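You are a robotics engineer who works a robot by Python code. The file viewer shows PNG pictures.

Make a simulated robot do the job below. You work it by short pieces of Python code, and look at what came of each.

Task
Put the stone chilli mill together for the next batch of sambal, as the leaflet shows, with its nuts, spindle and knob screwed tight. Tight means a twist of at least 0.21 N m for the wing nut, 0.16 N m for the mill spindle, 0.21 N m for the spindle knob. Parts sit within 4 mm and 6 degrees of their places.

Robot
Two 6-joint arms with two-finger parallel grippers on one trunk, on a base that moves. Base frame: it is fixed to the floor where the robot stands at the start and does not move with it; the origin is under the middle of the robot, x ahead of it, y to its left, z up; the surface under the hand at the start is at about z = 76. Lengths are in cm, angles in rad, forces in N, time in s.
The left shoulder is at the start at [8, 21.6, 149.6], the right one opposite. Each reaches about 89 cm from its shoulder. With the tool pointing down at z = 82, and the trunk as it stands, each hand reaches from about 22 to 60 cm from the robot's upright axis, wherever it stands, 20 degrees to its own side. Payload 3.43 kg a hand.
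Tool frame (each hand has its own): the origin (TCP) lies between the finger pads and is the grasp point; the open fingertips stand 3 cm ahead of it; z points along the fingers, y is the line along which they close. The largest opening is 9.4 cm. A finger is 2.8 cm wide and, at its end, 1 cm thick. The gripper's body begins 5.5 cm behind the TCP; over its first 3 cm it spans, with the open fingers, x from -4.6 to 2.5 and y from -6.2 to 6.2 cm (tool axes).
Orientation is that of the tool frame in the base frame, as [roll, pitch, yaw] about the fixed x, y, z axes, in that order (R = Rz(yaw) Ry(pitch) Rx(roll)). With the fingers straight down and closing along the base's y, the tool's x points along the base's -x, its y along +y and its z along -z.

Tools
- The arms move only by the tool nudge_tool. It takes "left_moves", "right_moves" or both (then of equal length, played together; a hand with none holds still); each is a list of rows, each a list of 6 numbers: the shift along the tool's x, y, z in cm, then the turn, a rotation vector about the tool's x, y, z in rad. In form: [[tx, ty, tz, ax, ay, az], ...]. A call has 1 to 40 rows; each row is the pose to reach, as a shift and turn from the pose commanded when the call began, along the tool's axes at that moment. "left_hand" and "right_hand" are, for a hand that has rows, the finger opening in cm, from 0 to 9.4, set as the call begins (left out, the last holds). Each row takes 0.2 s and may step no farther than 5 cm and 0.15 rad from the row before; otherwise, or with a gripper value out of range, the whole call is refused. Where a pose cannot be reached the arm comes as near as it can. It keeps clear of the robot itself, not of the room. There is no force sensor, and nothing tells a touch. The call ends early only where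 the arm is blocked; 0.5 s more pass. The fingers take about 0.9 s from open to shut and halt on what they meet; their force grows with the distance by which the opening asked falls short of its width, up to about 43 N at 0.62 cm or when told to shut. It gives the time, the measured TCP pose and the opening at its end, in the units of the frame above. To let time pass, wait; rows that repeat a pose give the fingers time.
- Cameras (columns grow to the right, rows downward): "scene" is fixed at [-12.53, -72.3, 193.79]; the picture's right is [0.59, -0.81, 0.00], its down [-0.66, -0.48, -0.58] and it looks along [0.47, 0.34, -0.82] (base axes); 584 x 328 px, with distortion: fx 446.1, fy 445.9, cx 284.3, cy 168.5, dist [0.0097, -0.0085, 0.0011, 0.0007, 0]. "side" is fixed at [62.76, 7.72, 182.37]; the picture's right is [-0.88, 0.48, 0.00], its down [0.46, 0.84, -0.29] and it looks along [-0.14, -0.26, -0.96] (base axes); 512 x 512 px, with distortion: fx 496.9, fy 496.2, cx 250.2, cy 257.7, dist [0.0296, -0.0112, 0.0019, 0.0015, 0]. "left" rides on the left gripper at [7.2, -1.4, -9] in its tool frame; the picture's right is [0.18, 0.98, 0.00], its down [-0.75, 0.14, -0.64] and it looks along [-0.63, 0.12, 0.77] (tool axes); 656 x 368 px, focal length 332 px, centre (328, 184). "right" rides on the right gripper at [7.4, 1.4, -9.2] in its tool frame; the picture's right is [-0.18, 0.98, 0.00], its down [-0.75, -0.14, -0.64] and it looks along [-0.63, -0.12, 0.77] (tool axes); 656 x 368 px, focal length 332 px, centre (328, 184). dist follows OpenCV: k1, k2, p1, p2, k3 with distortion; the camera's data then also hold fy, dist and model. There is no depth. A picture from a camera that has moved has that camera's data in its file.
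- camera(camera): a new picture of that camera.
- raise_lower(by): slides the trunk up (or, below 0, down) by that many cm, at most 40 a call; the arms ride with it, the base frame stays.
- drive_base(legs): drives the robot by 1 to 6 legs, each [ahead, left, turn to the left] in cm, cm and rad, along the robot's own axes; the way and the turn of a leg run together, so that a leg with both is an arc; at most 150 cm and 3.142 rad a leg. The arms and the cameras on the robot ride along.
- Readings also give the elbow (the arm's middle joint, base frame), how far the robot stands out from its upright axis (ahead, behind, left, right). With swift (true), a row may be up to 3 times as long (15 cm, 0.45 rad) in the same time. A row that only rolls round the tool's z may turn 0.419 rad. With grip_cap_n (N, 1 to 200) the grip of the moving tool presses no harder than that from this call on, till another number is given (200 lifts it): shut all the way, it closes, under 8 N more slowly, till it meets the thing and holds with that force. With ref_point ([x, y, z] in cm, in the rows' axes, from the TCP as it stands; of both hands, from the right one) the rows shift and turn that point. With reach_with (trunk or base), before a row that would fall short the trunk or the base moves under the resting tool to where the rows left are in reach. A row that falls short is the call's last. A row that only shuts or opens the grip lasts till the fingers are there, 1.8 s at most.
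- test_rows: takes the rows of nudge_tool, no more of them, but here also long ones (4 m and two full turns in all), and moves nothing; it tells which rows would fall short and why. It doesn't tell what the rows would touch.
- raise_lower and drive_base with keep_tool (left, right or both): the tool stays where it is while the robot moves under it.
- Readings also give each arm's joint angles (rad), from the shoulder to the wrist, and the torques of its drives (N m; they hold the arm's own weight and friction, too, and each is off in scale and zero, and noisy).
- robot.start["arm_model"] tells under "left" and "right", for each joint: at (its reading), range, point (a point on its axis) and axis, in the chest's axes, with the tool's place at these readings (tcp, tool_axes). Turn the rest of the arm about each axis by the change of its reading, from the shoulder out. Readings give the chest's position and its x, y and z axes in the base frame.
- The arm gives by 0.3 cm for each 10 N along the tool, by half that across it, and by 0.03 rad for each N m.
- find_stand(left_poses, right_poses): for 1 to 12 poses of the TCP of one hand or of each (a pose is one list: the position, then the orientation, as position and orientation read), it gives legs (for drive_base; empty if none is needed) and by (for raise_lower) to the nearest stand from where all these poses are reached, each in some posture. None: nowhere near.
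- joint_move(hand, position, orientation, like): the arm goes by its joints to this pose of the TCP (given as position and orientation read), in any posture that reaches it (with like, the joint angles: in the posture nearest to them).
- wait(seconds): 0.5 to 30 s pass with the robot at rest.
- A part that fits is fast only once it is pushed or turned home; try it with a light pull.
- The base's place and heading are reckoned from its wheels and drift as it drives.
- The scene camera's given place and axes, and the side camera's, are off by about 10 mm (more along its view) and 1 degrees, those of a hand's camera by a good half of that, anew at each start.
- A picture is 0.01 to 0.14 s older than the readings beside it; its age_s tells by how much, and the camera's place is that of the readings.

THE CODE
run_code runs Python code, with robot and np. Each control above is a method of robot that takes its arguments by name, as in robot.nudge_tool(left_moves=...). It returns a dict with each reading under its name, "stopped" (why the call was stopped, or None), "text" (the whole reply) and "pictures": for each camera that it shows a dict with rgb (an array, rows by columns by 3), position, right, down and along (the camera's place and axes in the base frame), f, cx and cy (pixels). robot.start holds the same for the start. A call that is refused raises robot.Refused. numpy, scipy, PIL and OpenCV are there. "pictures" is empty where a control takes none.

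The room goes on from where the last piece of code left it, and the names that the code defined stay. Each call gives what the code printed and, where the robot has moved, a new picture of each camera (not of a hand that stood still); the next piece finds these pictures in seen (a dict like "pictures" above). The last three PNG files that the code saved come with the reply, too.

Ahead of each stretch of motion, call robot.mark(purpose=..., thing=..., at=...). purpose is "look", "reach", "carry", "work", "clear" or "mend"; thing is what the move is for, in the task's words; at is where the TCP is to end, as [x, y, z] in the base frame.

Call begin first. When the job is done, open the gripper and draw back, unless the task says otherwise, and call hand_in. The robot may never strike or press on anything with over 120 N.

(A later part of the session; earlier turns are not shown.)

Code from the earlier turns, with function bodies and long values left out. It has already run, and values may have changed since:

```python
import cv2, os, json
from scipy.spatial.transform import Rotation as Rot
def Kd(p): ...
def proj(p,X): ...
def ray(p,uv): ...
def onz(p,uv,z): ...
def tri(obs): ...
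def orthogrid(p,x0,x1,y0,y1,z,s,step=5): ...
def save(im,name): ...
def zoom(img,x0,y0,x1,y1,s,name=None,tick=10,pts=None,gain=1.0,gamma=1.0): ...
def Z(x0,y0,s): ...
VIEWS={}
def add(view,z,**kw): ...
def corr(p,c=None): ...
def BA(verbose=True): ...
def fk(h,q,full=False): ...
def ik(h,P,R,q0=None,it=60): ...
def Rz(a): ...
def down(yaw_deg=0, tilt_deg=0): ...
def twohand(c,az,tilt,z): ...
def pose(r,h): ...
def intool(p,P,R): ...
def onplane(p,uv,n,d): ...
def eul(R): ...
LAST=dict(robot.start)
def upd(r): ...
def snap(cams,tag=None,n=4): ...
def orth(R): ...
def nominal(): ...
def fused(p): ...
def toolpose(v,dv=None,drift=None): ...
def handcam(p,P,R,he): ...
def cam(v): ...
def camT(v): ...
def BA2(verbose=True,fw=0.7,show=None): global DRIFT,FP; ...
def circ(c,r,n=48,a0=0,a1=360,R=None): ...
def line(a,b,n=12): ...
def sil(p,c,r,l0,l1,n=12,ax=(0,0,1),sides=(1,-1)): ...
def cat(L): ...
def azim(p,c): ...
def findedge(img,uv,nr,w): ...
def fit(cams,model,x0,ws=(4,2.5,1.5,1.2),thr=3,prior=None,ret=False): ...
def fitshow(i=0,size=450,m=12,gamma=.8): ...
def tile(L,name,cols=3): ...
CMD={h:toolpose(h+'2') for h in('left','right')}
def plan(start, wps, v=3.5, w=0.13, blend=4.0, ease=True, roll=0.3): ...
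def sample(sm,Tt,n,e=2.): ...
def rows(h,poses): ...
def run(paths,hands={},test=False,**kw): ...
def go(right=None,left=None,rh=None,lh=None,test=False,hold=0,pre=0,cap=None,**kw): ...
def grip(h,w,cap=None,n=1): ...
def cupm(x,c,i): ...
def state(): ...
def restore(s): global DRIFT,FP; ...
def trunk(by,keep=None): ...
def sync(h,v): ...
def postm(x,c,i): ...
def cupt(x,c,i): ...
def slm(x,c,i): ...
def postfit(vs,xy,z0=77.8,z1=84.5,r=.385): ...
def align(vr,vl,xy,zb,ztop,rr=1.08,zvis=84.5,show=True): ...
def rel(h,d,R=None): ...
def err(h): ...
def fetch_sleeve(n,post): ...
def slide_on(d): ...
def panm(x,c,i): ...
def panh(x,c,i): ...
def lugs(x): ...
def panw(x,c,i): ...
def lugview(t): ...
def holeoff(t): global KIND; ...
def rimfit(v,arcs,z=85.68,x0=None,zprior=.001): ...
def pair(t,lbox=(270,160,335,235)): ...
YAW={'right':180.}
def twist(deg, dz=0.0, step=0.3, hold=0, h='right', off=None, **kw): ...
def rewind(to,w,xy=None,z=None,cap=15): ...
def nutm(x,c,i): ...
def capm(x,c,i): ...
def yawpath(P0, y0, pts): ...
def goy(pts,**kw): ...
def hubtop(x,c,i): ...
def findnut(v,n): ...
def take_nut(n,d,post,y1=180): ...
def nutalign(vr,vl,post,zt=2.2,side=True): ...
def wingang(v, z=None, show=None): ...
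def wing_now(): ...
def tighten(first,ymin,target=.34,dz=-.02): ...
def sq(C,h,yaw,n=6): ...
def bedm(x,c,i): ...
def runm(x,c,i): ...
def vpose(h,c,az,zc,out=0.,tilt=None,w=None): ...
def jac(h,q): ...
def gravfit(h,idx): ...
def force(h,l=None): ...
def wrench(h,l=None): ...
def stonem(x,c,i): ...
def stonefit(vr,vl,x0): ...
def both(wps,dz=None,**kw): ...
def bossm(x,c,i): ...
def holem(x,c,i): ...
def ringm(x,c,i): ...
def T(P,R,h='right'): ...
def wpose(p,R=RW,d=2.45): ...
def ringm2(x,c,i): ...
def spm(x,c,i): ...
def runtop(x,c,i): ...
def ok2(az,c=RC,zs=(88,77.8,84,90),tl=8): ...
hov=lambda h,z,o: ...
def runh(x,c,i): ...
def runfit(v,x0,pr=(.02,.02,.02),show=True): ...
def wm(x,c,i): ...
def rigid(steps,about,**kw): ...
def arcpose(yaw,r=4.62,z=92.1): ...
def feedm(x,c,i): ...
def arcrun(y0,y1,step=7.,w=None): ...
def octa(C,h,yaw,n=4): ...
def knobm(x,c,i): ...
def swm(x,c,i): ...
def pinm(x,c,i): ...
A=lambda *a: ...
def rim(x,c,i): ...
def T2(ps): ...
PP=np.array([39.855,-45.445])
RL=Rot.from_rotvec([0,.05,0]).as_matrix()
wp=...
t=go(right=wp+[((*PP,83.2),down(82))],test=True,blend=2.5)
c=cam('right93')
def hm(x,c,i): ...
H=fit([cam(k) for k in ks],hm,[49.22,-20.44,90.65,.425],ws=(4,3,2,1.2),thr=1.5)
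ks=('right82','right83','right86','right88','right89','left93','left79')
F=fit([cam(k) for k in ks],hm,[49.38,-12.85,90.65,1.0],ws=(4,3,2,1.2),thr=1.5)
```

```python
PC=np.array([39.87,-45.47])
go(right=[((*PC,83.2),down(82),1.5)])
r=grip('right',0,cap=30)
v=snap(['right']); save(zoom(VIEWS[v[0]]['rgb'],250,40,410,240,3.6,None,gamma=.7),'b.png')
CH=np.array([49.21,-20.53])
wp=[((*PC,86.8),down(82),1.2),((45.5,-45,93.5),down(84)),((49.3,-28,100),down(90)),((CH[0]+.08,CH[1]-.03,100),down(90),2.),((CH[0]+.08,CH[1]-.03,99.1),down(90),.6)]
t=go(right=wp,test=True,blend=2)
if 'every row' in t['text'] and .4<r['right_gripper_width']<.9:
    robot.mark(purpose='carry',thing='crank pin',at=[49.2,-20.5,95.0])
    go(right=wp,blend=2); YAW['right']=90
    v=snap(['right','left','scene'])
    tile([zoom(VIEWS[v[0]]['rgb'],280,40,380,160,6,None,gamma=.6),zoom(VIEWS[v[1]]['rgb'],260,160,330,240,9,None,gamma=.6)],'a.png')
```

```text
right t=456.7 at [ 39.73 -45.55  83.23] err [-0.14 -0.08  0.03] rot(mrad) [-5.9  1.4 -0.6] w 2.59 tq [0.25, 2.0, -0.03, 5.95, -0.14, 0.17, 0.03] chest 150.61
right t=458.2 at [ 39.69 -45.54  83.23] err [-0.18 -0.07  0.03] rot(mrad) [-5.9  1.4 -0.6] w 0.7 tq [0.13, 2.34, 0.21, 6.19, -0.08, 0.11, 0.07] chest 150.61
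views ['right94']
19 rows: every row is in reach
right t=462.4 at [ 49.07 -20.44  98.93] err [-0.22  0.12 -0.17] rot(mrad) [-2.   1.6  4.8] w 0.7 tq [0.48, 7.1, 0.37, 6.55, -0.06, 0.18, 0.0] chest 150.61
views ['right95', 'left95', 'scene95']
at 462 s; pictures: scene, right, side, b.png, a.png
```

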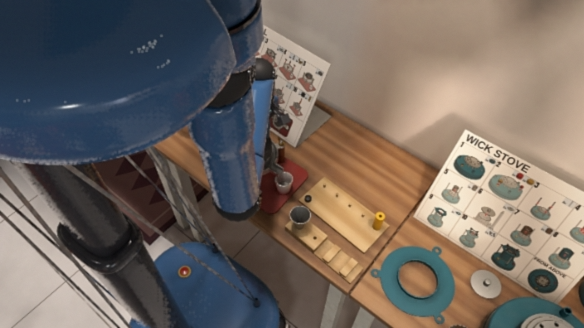

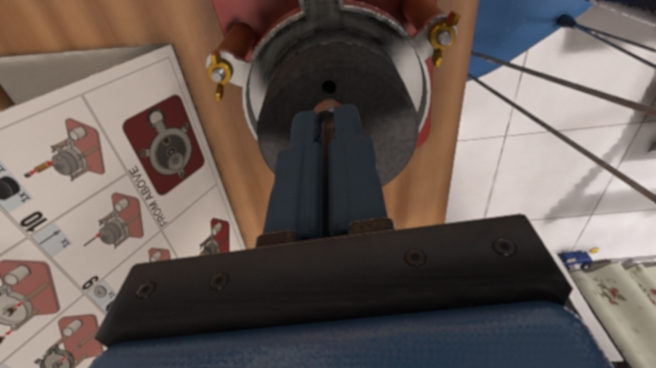

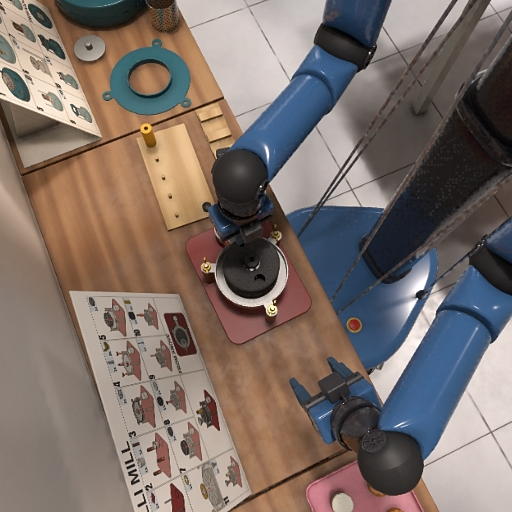

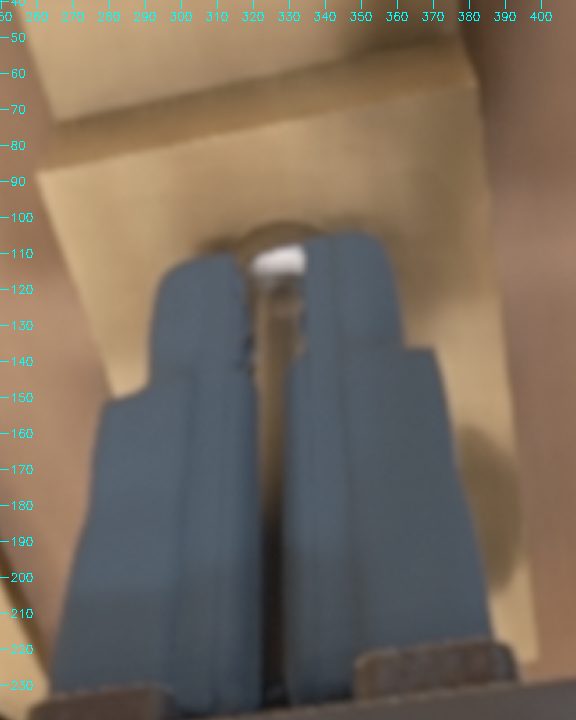

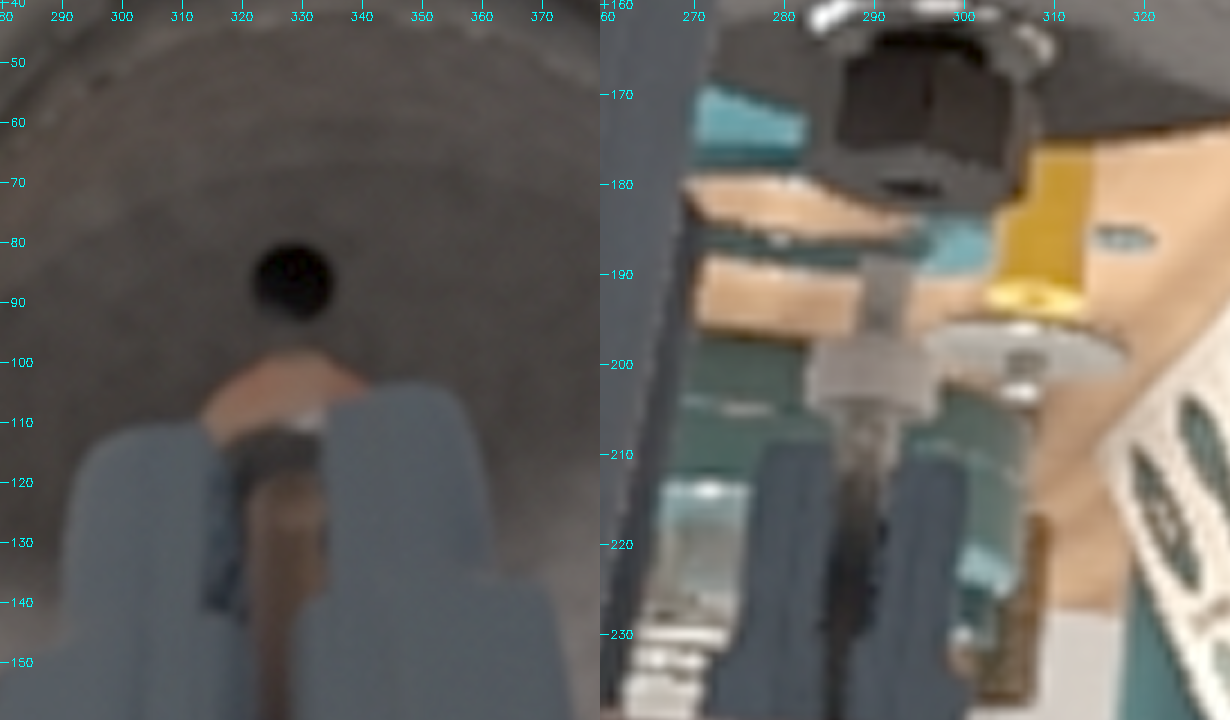

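```python
cr,cl=cam('right95'),cam('left95'); P,R=toolpose('right95'); print(P)
for n,uv in(('tip',(291.6,188.6)),('collar bottom',(290.3,197.6)),('collar top',(289.4,204.7)),('finger tips',(288.8,210.3)),('pin',(286.8,230))): print(n,onplane(cl,[uv],(0,1,0),-20.5))
h=fit([cr],hm,[49.2,-20.53,90.635,.43],ws=(3,2,1.2),thr=1.5,prior=[1,1,.002,.05]); print('hole',h)
save(np.hstack([zoom(VIEWS['right95']['rgb'],305,72,353,132,12,None,gamma=.5,tick=5,pts=[proj(cr,circ(P+R@[0,0,z],r,16)[0]) for z,r in((3.9,.8),(4.6,.8),(5.7,.36))]),zoom(VIEWS['left95']['rgb'],272,180,308,220,18,None,gamma=.7,tick=5,pts=[proj(cl,circ(P+R@[0,0,z],r,16)[0]) for z,r in((3.9,.8),(4.6,.8),(5.7,.36))])]),'a.png')
print(P+R@[0,0,5.7])
```

```text
[ 49.151 -20.392  98.944]
tip [ 49.248 -20.5    92.911]
collar bottom [ 49.227 -20.5    94.128]
collar top [ 49.227 -20.5    95.073]
finger tips [ 49.241 -20.5    95.807]
pin [ 49.302 -20.5    98.334]
hole [ 49.143 -20.436  90.635   0.42 ]
[ 49.145 -20.402  93.244]
at 462 s; pictures: a.png
```

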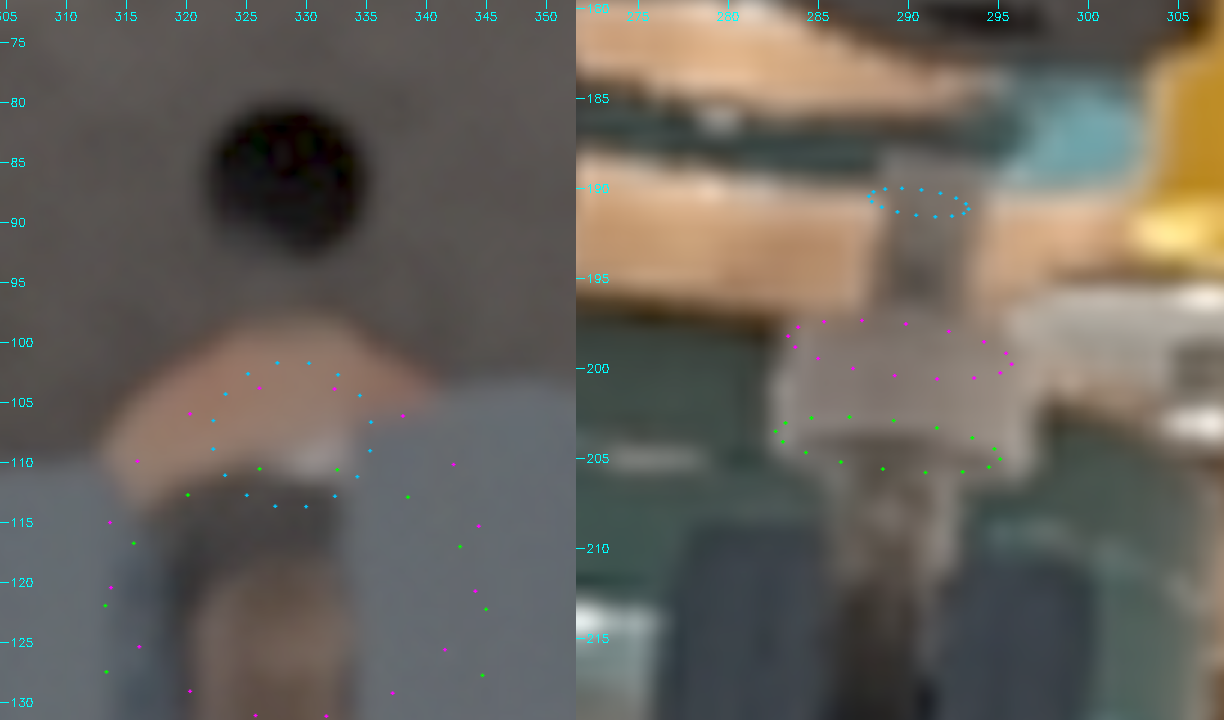

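```python
go(right=[rel('right',[0,.04,-1.9])+(.8,)])
v=snap(['right','left']); cr,cl=cam(v[0]),cam(v[1]); P,R=toolpose(v[0]); print(P)
tip=P+R@[.09,0,6.0]; print('tip',tip)
save(np.hstack([zoom(VIEWS[v[0]]['rgb'],305,72,353,132,12,None,gamma=.5,tick=5,pts=[proj(cr,circ(tip,.36,16)[0]),proj(cr,circ([tip[0],tip[1],90.635],.43,16)[0])]),zoom(VIEWS[v[1]]['rgb'],272,170,308,210,18,None,gamma=.7,tick=5)]),'a.png')
def hm2(x,c,i): a=azim(c,x[:3]); return circ(x[:3],x[3],12,a-85,a+85)
print(fit([cr],hm2,[tip[0],tip[1],90.635,.425],ws=(3,2,1.2),thr=1.5,prior=[1,1,.002,.005]),fit.info)
```

```text
right t=463.9 at [ 49.13 -20.45  97.24] err [-0.16  0.07  0.04] rot(mrad) [-2.   1.6  4.8] w 0.7 tq [0.0, 7.37, -0.28, 6.28, -0.07, 0.19, 0.05] chest 150.61
views ['right96', 'left96']
[ 49.174 -20.387  97.199]
tip [ 49.164 -20.487  91.199]
[ 49.181 -20.444  90.635   0.426] n=12/12 med=0.05
at 464 s; pictures: scene, right, side, a.png
```

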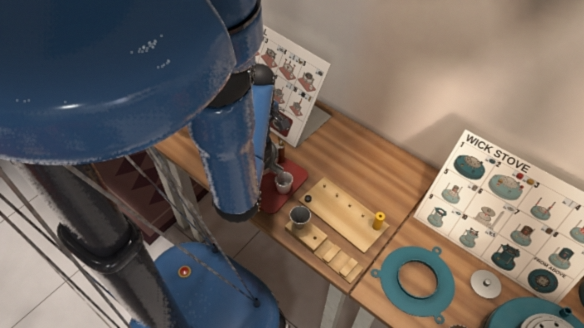

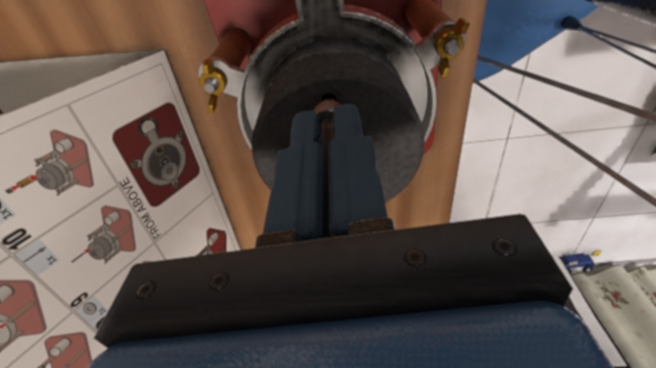

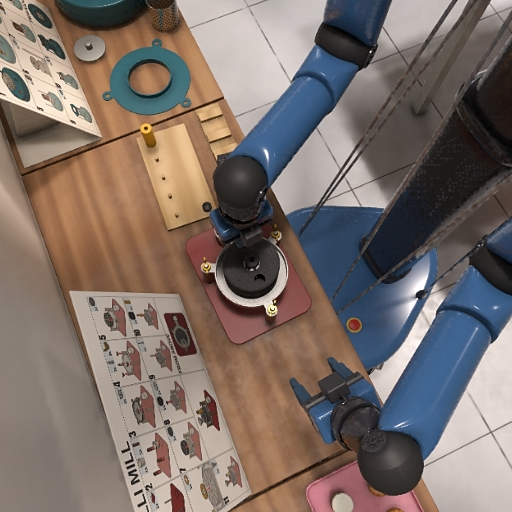

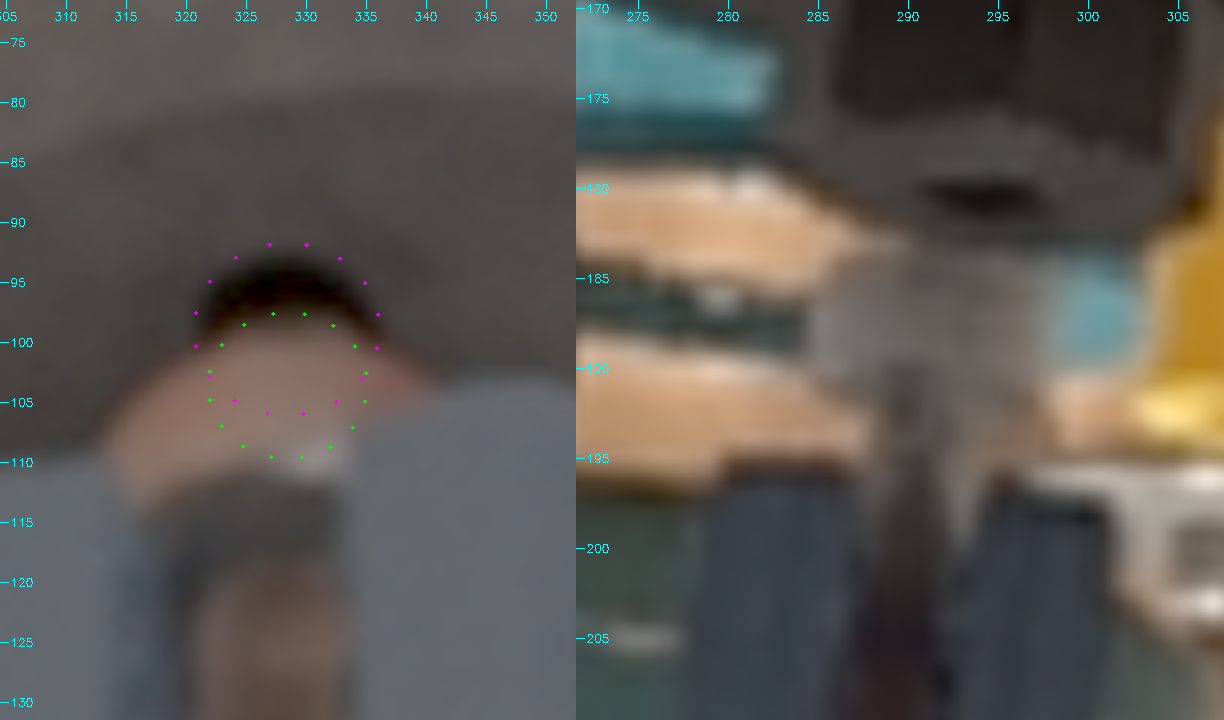

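```python
robot.mark(purpose='work',thing='crank pin',at=[49.2,-20.5,95.3])
go(right=[rel('right',[.015,.04,-.3])+(.25,),rel('right',[.015,.04,-1.6])+(.3,)],blend=.1); print(force('right'))
v=snap(['right','left'])
def pinpair(v): save(np.hstack([zoom(VIEWS[v[0]]['rgb'],295,72,365,142,10,None,gamma=.5,tick=5),zoom(VIEWS[v[1]]['rgb'],262,160,332,230,10,None,gamma=.7,tick=5)]),'a.png')
pinpair(v)
```

```text
right t=465.8 at [ 49.24 -20.43  95.88] err [-0.065  0.05   0.28 ] rot(mrad) [-5.  -0.6  2.8] w 0.7 tq [-1.14, 4.76, -0.08, 4.43, 0.49, 0.51, 0.02] chest 150.55
[ 0.009  2.959 -7.562]
views ['right97', 'left97']
at 466 s; pictures: scene, right, side, a.png
```

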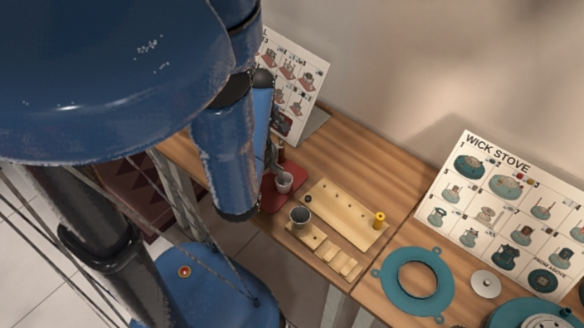

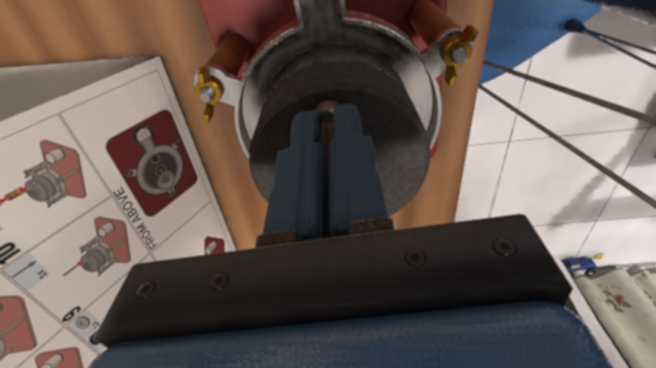

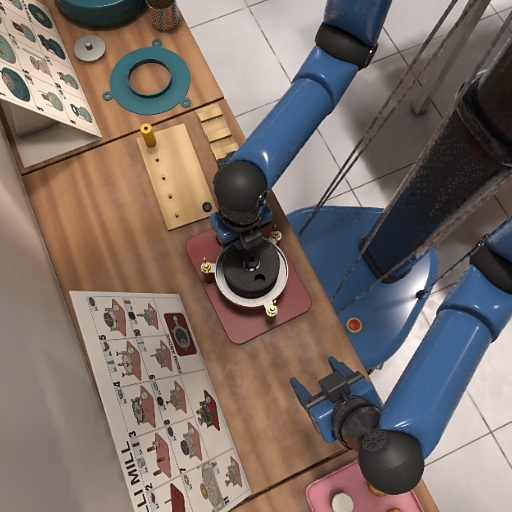

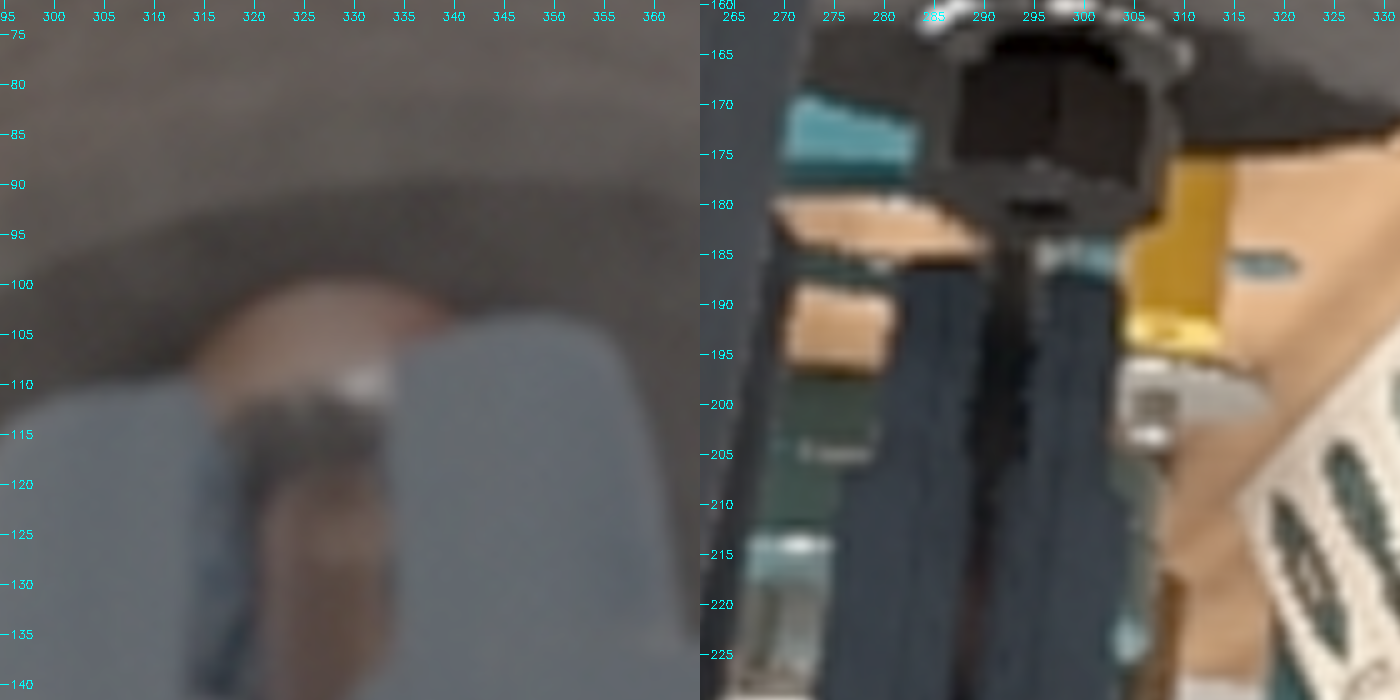

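```python
go(right=[rel('right',[0,-.02,-.7])+(.25,)]); print(force('right'))
v=snap(['right','left']); pinpair(v)
```

```text
right t=467.0 at [ 49.26 -20.47  95.39] err [-0.045  0.03   0.49 ] rot(mrad) [-3.  -0.6  3.8] w 0.7 tq [0.42, 3.98, 0.15, 3.31, 0.19, 0.7, -0.03] chest 150.55
[  1.458   2.093 -11.615]
views ['right98', 'left98']
at 467 s; pictures: scene, right, side, a.png
```

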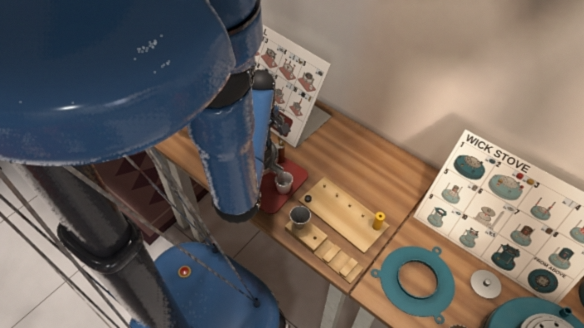

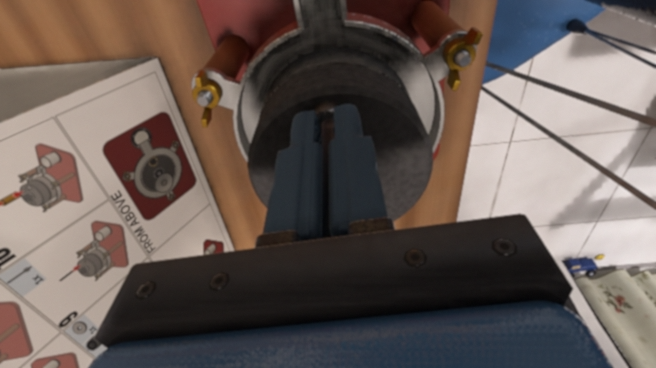

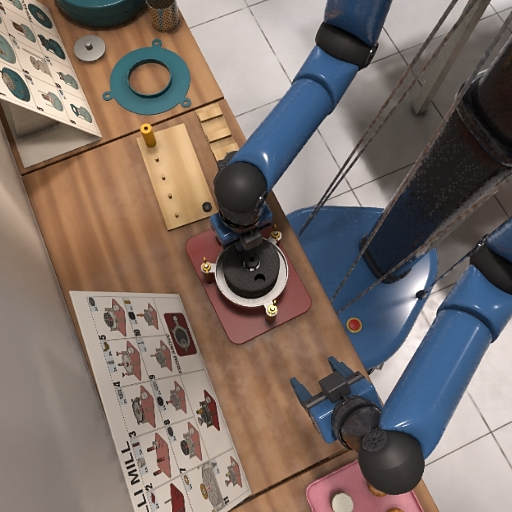

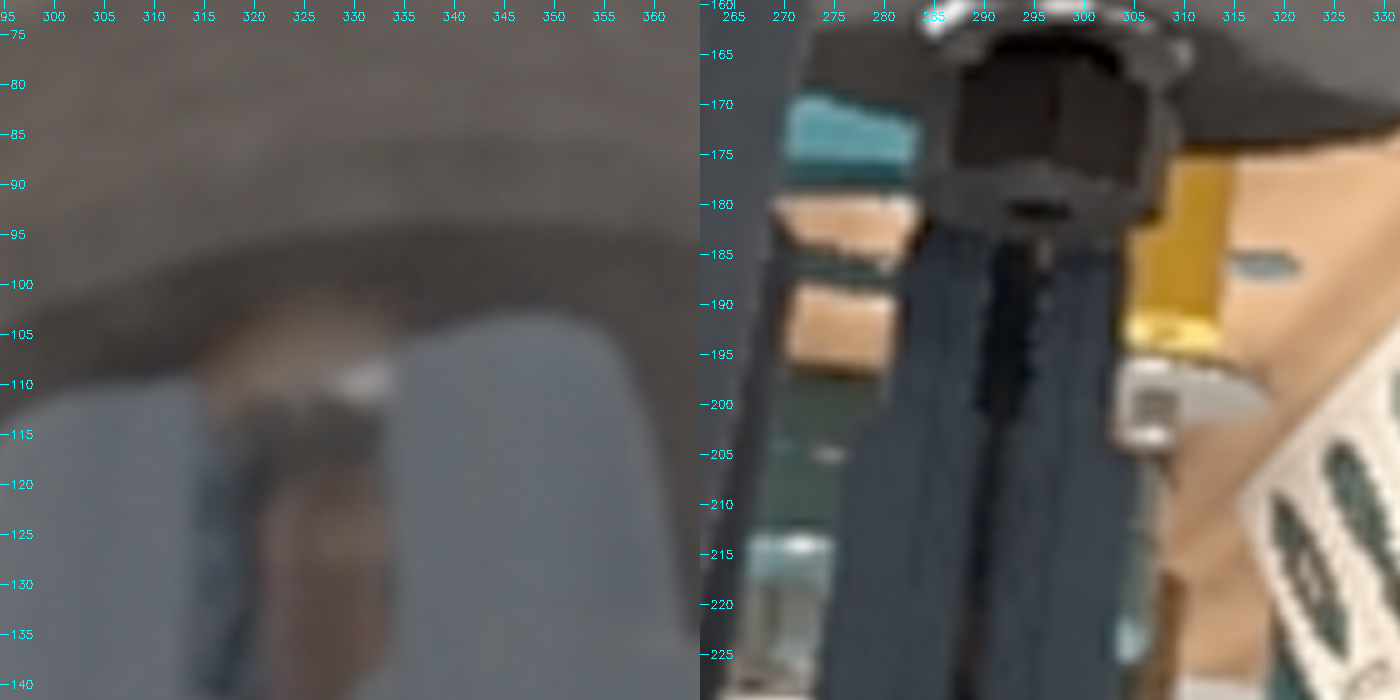

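```python
go(right=[rel('right',[0,0,-.4])+(.25,)]); print(force('right'))
v=snap(['right','left']); pinpair(v)
z=LAST['right_position'][2]
go(right=[(np.r_[CMD['right'][0][:2],z+.3],CMD['right'][1],.5)]); print(force('right'))
v2=snap(['right','left'])
save(np.hstack([zoom(VIEWS[k]['rgb'],295,72,365,142,7,None,gamma=.5,tick=5) for k in('right98',v[0],v2[0])]),'b.png')
```

```text
right t=468.0 at [ 49.24 -20.46  95.36] err [-0.065  0.04   0.86 ] rot(mrad) [-3.  -3.6  1.8] w 0.7 tq [-0.88, 2.05, -0.01, 0.25, 0.67, 1.34, -0.02] chest 150.65
[  2.853   5.323 -22.936]
views ['right99', 'left99']
right t=469.2 at [ 49.23 -20.41  95.39] err [-0.075  0.09  -0.27 ] rot(mrad) [-2.   1.6  4.8] w 0.7 tq [0.76, 8.62, 0.13, 7.54, -0.13, -0.25, 0.02] chest 150.66
[-1.105 -0.877  5.398]
views ['right100', 'left100']
at 469 s; pictures: scene, side, a.png, b.png
```

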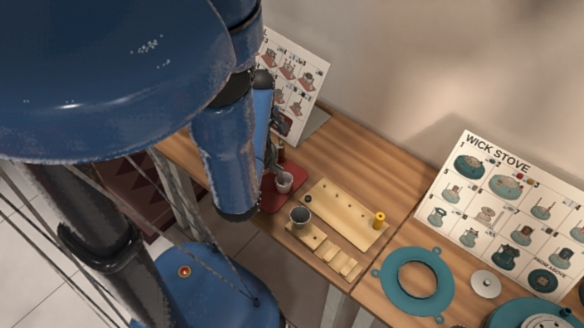

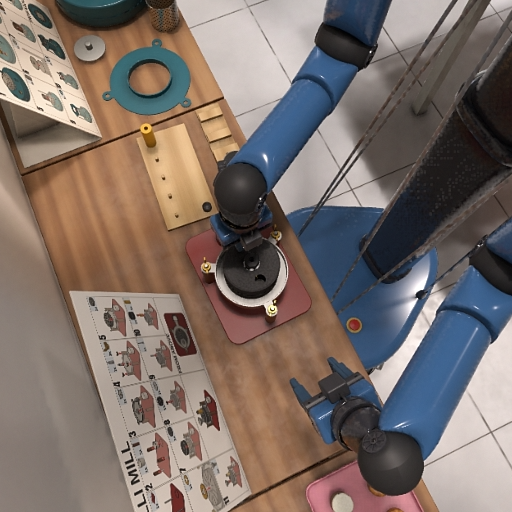

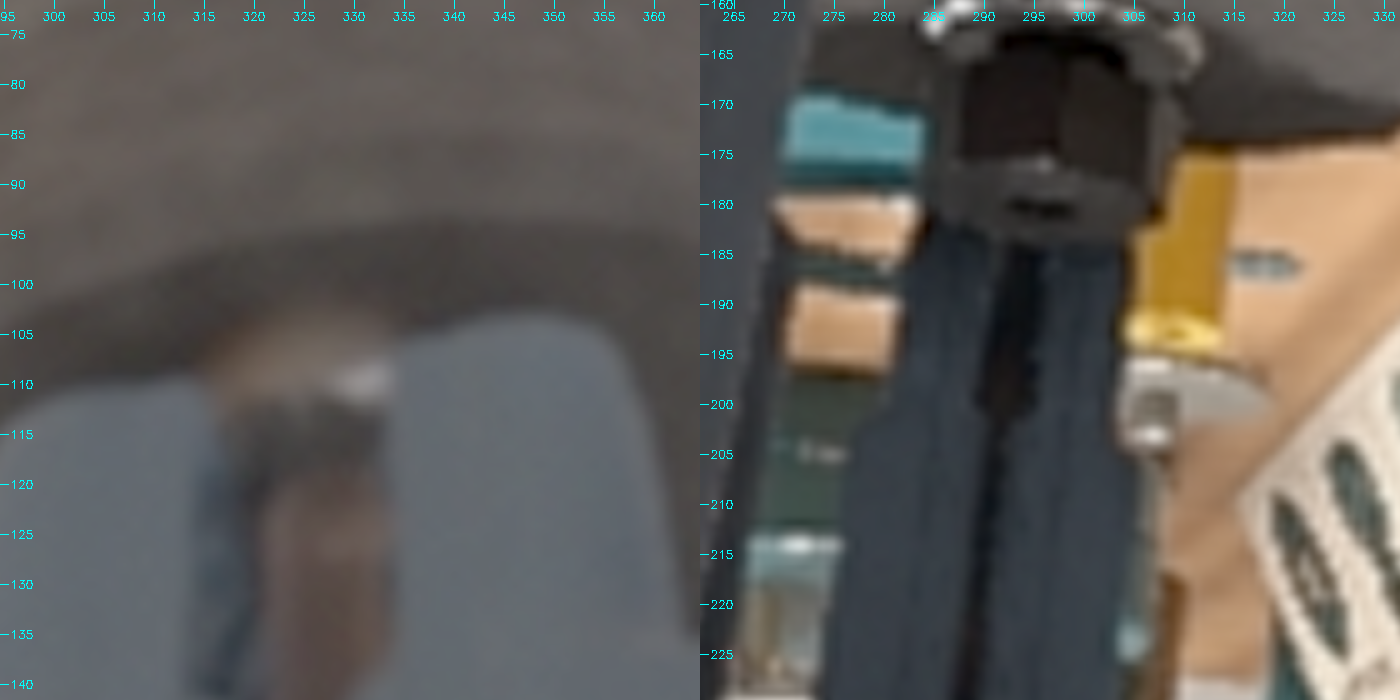

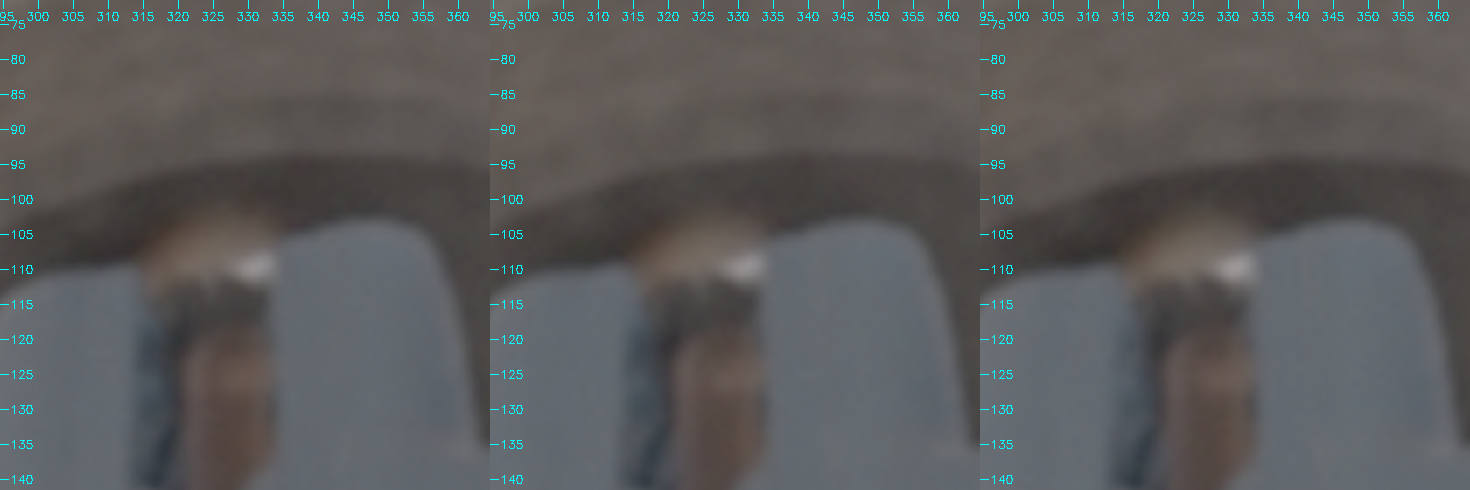

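```python
def hdl(x,c,i):
    a=azim(c,x[:3]); return cat([circ(x[:3],x[3],20),circ(x[:3],x[4],10),sil(c,[x[0],x[1],0],x[3],x[5]+.5,x[2]-.8,8),circ([x[0],x[1],x[5]],x[3],6,a-45,a+45)])
ks=['side93','scene87']
for k in VIEWS:
    if k.startswith('right') and VIEWS[k].get('drove'):
        c=cam(k); p=A(54.2,-57.5,80); uv=proj(c,[p+[0,0,3],p-[0,0,3]]); d=p-c['position']
        if d@np.array(c['along'])>0 and (uv[:,0]>15).all() and (uv[:,0]<640).all() and (uv[:,1]>5).all() and (uv[:,1]<225).all(): print(k,uv.round(0).tolist(),np.linalg.norm(d).round(1))
x=fit([cam(k) for k in ks],hdl,[54.2,-57.5,83.1,1.35,.4,77.],ws=(3,2,1.2),thr=3); print(x,fit.info); HD=x
tile([fitshow(i,450) for i in range(2)],'a.png')
```

```text
right3 [[102.0, 154.0], [148.0, 102.0]] 23.5
right5 [[36.0, 224.0], [87.0, 166.0]] 30.1
right23 [[232.0, 128.0], [252.0, 79.0]] 20.4
right47 [[213.0, 200.0], [238.0, 134.0]] 19.2
[ 54.206 -57.498  83.252   1.248   0.405  76.956] n=104/104 med=0.08
at 469 s; pictures: a.png
```

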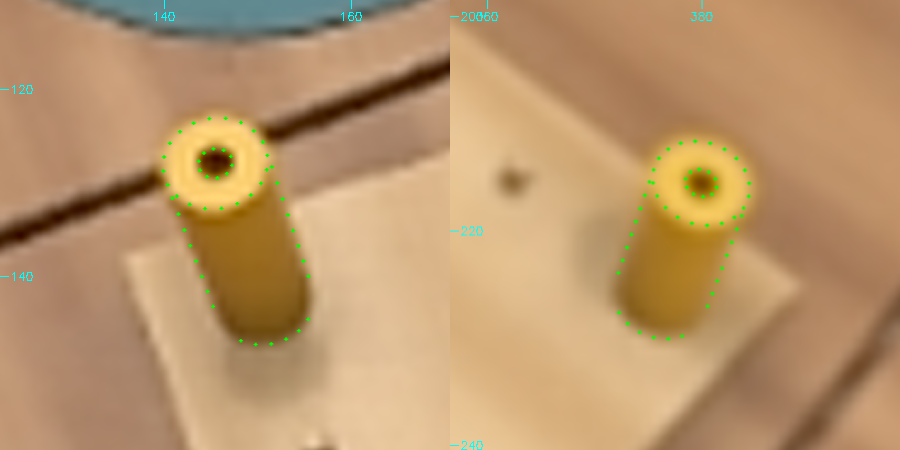

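```python
x=fit([cam(k) for k in ('side93','right3','right23','right47')],hdl,HD,ws=(3,2,1.2),thr=3); print(x,fit.info); HD=x
HC=HD[:2]+[.07,-.03]
wp=[((49.3,-24.5,96.3),down(90),2.),((52,-45,93),down(90)),((*HC,89.5),down(90)),((*HC,85.),down(90),2.)]
t=go(right=wp+[((*HC,80.7),down(90))],test=True,blend=3)
if 'every row' in t['text']:
    robot.mark(purpose='clear',thing='crank pin',at=[49.3,-24.5,96.3])
    grip('right',4.2,cap=200)
    v0=snap(['right'])
    robot.mark(purpose='reach',thing='handle',at=[54.2,-57.5,80.7])
    go(right=wp,blend=3)
    v=snap(['right','left','side','scene'])
    def hdl2(x,c,i):
        a=azim(c,x[:3]); return cat([circ(x[:3],x[3],12,a-60,a+60),circ(x[:3],x[3],6,a+140,a+220),circ(x[:3],x[4],10),circ([x[0],x[1],x[5]],x[3],8,a-60,a+60)])
    x=fit([cam(v[0])],hdl2,HD,ws=(4,2,1.2),thr=3,prior=[1,1,.01,.1,.1,.3]); print(x,fit.info,toolpose(v[0])[0])
    tile([fitshow(0,600,m=30),cv2.resize(zoom(VIEWS[v[1]]['rgb'],250,150,350,250,6,None,gamma=.7),(600,600))],'a.png')
    tile([zoom(VIEWS[v[2]]['rgb'],200,205,300,305,6,None,gamma=.7),zoom(VIEWS[v[3]]['rgb'],205,100,305,200,6,None,gamma=.7)],'b.png')
```

```text
[ 54.155 -57.602  83.102   1.275   0.435  76.857] n=195/208 med=0.24
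18 rows: every row is in reach
right t=470.2 at [ 49.31 -20.51  95.64] err [ 0.005 -0.01  -0.02 ] rot(mrad) [-2.   1.6  4.8] w 4.21 tq [0.51, 6.99, 0.1, 5.99, -0.07, 0.07, 0.08] chest 150.69
views ['right101']
right t=474.0 at [ 54.31 -57.64  85.11] err [ 0.085 -0.008  0.11 ] rot(mrad) [-2.   1.6  4.8] w 4.21 tq [0.08, 10.98, 0.21, 6.19, -0.11, -0.03, 0.07] chest 150.69
views ['right102', 'left102', 'side102', 'scene102']
[ 54.171 -57.504  83.102   1.275   0.441  76.965] n=31/36 med=0.19 [ 54.364 -57.57   85.092]
at 474 s; pictures: scene, right, side, a.png, b.png
```

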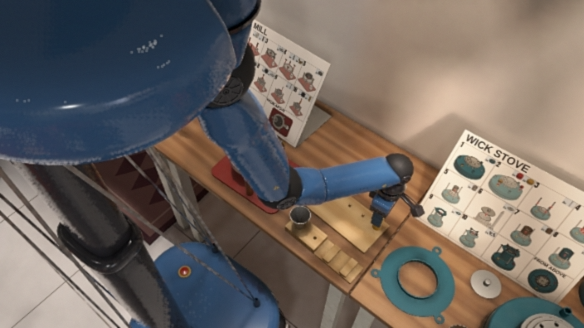

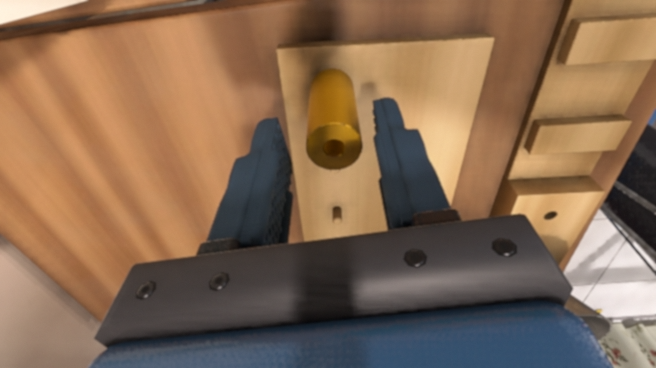

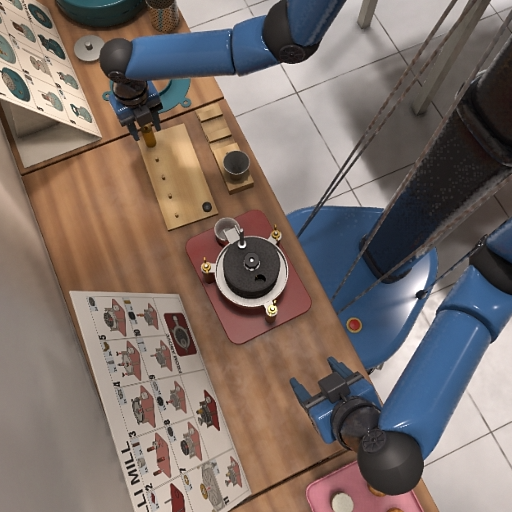

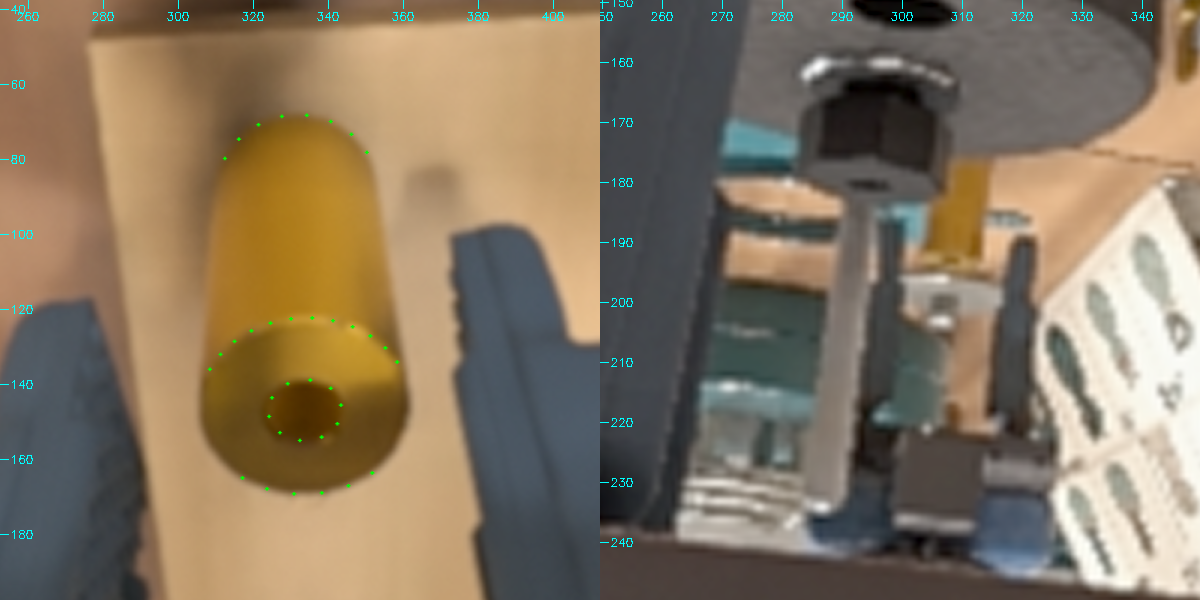

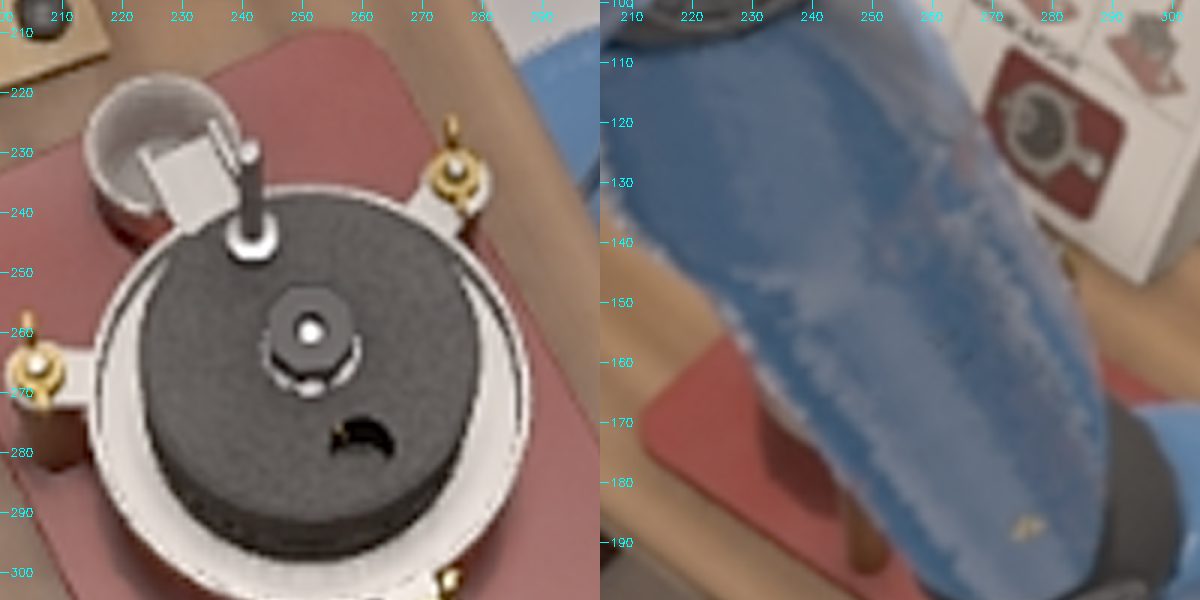

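```python
pt=tri([(cam('left102'),A(286.7,234.2)),(cam('side102'),A(241.4,229.3))]); print('pin top',pt, onplane(cam('left102'),[(286.7,234.2),(292.6,185)],(0,1,0),-20.5))
HC=CMD['right'][0][:2]+[-.15,.04]
go(right=[((*HC,80.6),down(90),1.6)])
r=grip('right',0,cap=15)
v=snap(['right']); cT=camT(v[0]); save(zoom(VIEWS[v[0]]['rgb'],270,80,390,240,4.5,None,gamma=.7),'b.png')
PT=np.array([49.36,-20.55])
wp=[((*HC,84.),down(90),1.5),((52,-42,95),down(90)),((49.5,-26,103.4),down(90)),((*PT,103.4),down(90),1.6),((*PT,102.9),down(90),.4)]
t=go(right=wp,test=True,blend=2.5)
if 'every row' in t['text'] and 2.3<r['right_gripper_width']<2.8:
    robot.mark(purpose='carry',thing='handle',at=[49.25,-20.5,95.1])
    go(right=wp,blend=2.5)
    v=snap(['right','left','side'])
    tile([zoom(VIEWS[v[0]]['rgb'],280,40,380,160,6,None,gamma=.6),zoom(VIEWS[v[1]]['rgb'],260,175,330,255,9,None,gamma=.6)],'a.png')
```

```text
pin top (array([ 49.289, -20.442,  98.924]), [[-0.3, 0.0], [-0.2, 0.1]]) [[ 49.328 -20.5    98.909]
 [ 49.289 -20.5    92.471]]
right t=475.3 at [ 54.05 -57.61  80.66] err [-0.025 -0.018  0.06 ] rot(mrad) [-0.   1.6  4.8] w 4.21 tq [0.61, 11.98, 0.25, 5.63, -0.09, 0.2, -0.01] chest 150.69
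right t=477.0 at [ 54.05 -57.66  80.71] err [-0.025 -0.068  0.11 ] rot(mrad) [-0.   1.6  4.8] w 2.51 tq [0.5, 12.19, 0.37, 5.3, -0.05, 0.17, 0.04] chest 150.69
views ['right103']
20 rows: every row is in reach
right t=481.4 at [ 49.3  -20.54 102.8 ] err [-0.06  0.01 -0.1 ] rot(mrad) [-2.   3.6  4.8] w 2.51 tq [0.23, 7.76, 0.1, 5.87, -0.03, 0.14, 0.05] chest 150.69
views ['right104', 'left104', 'side104']
at 481 s; pictures: scene, right, side, b.png, a.png
```

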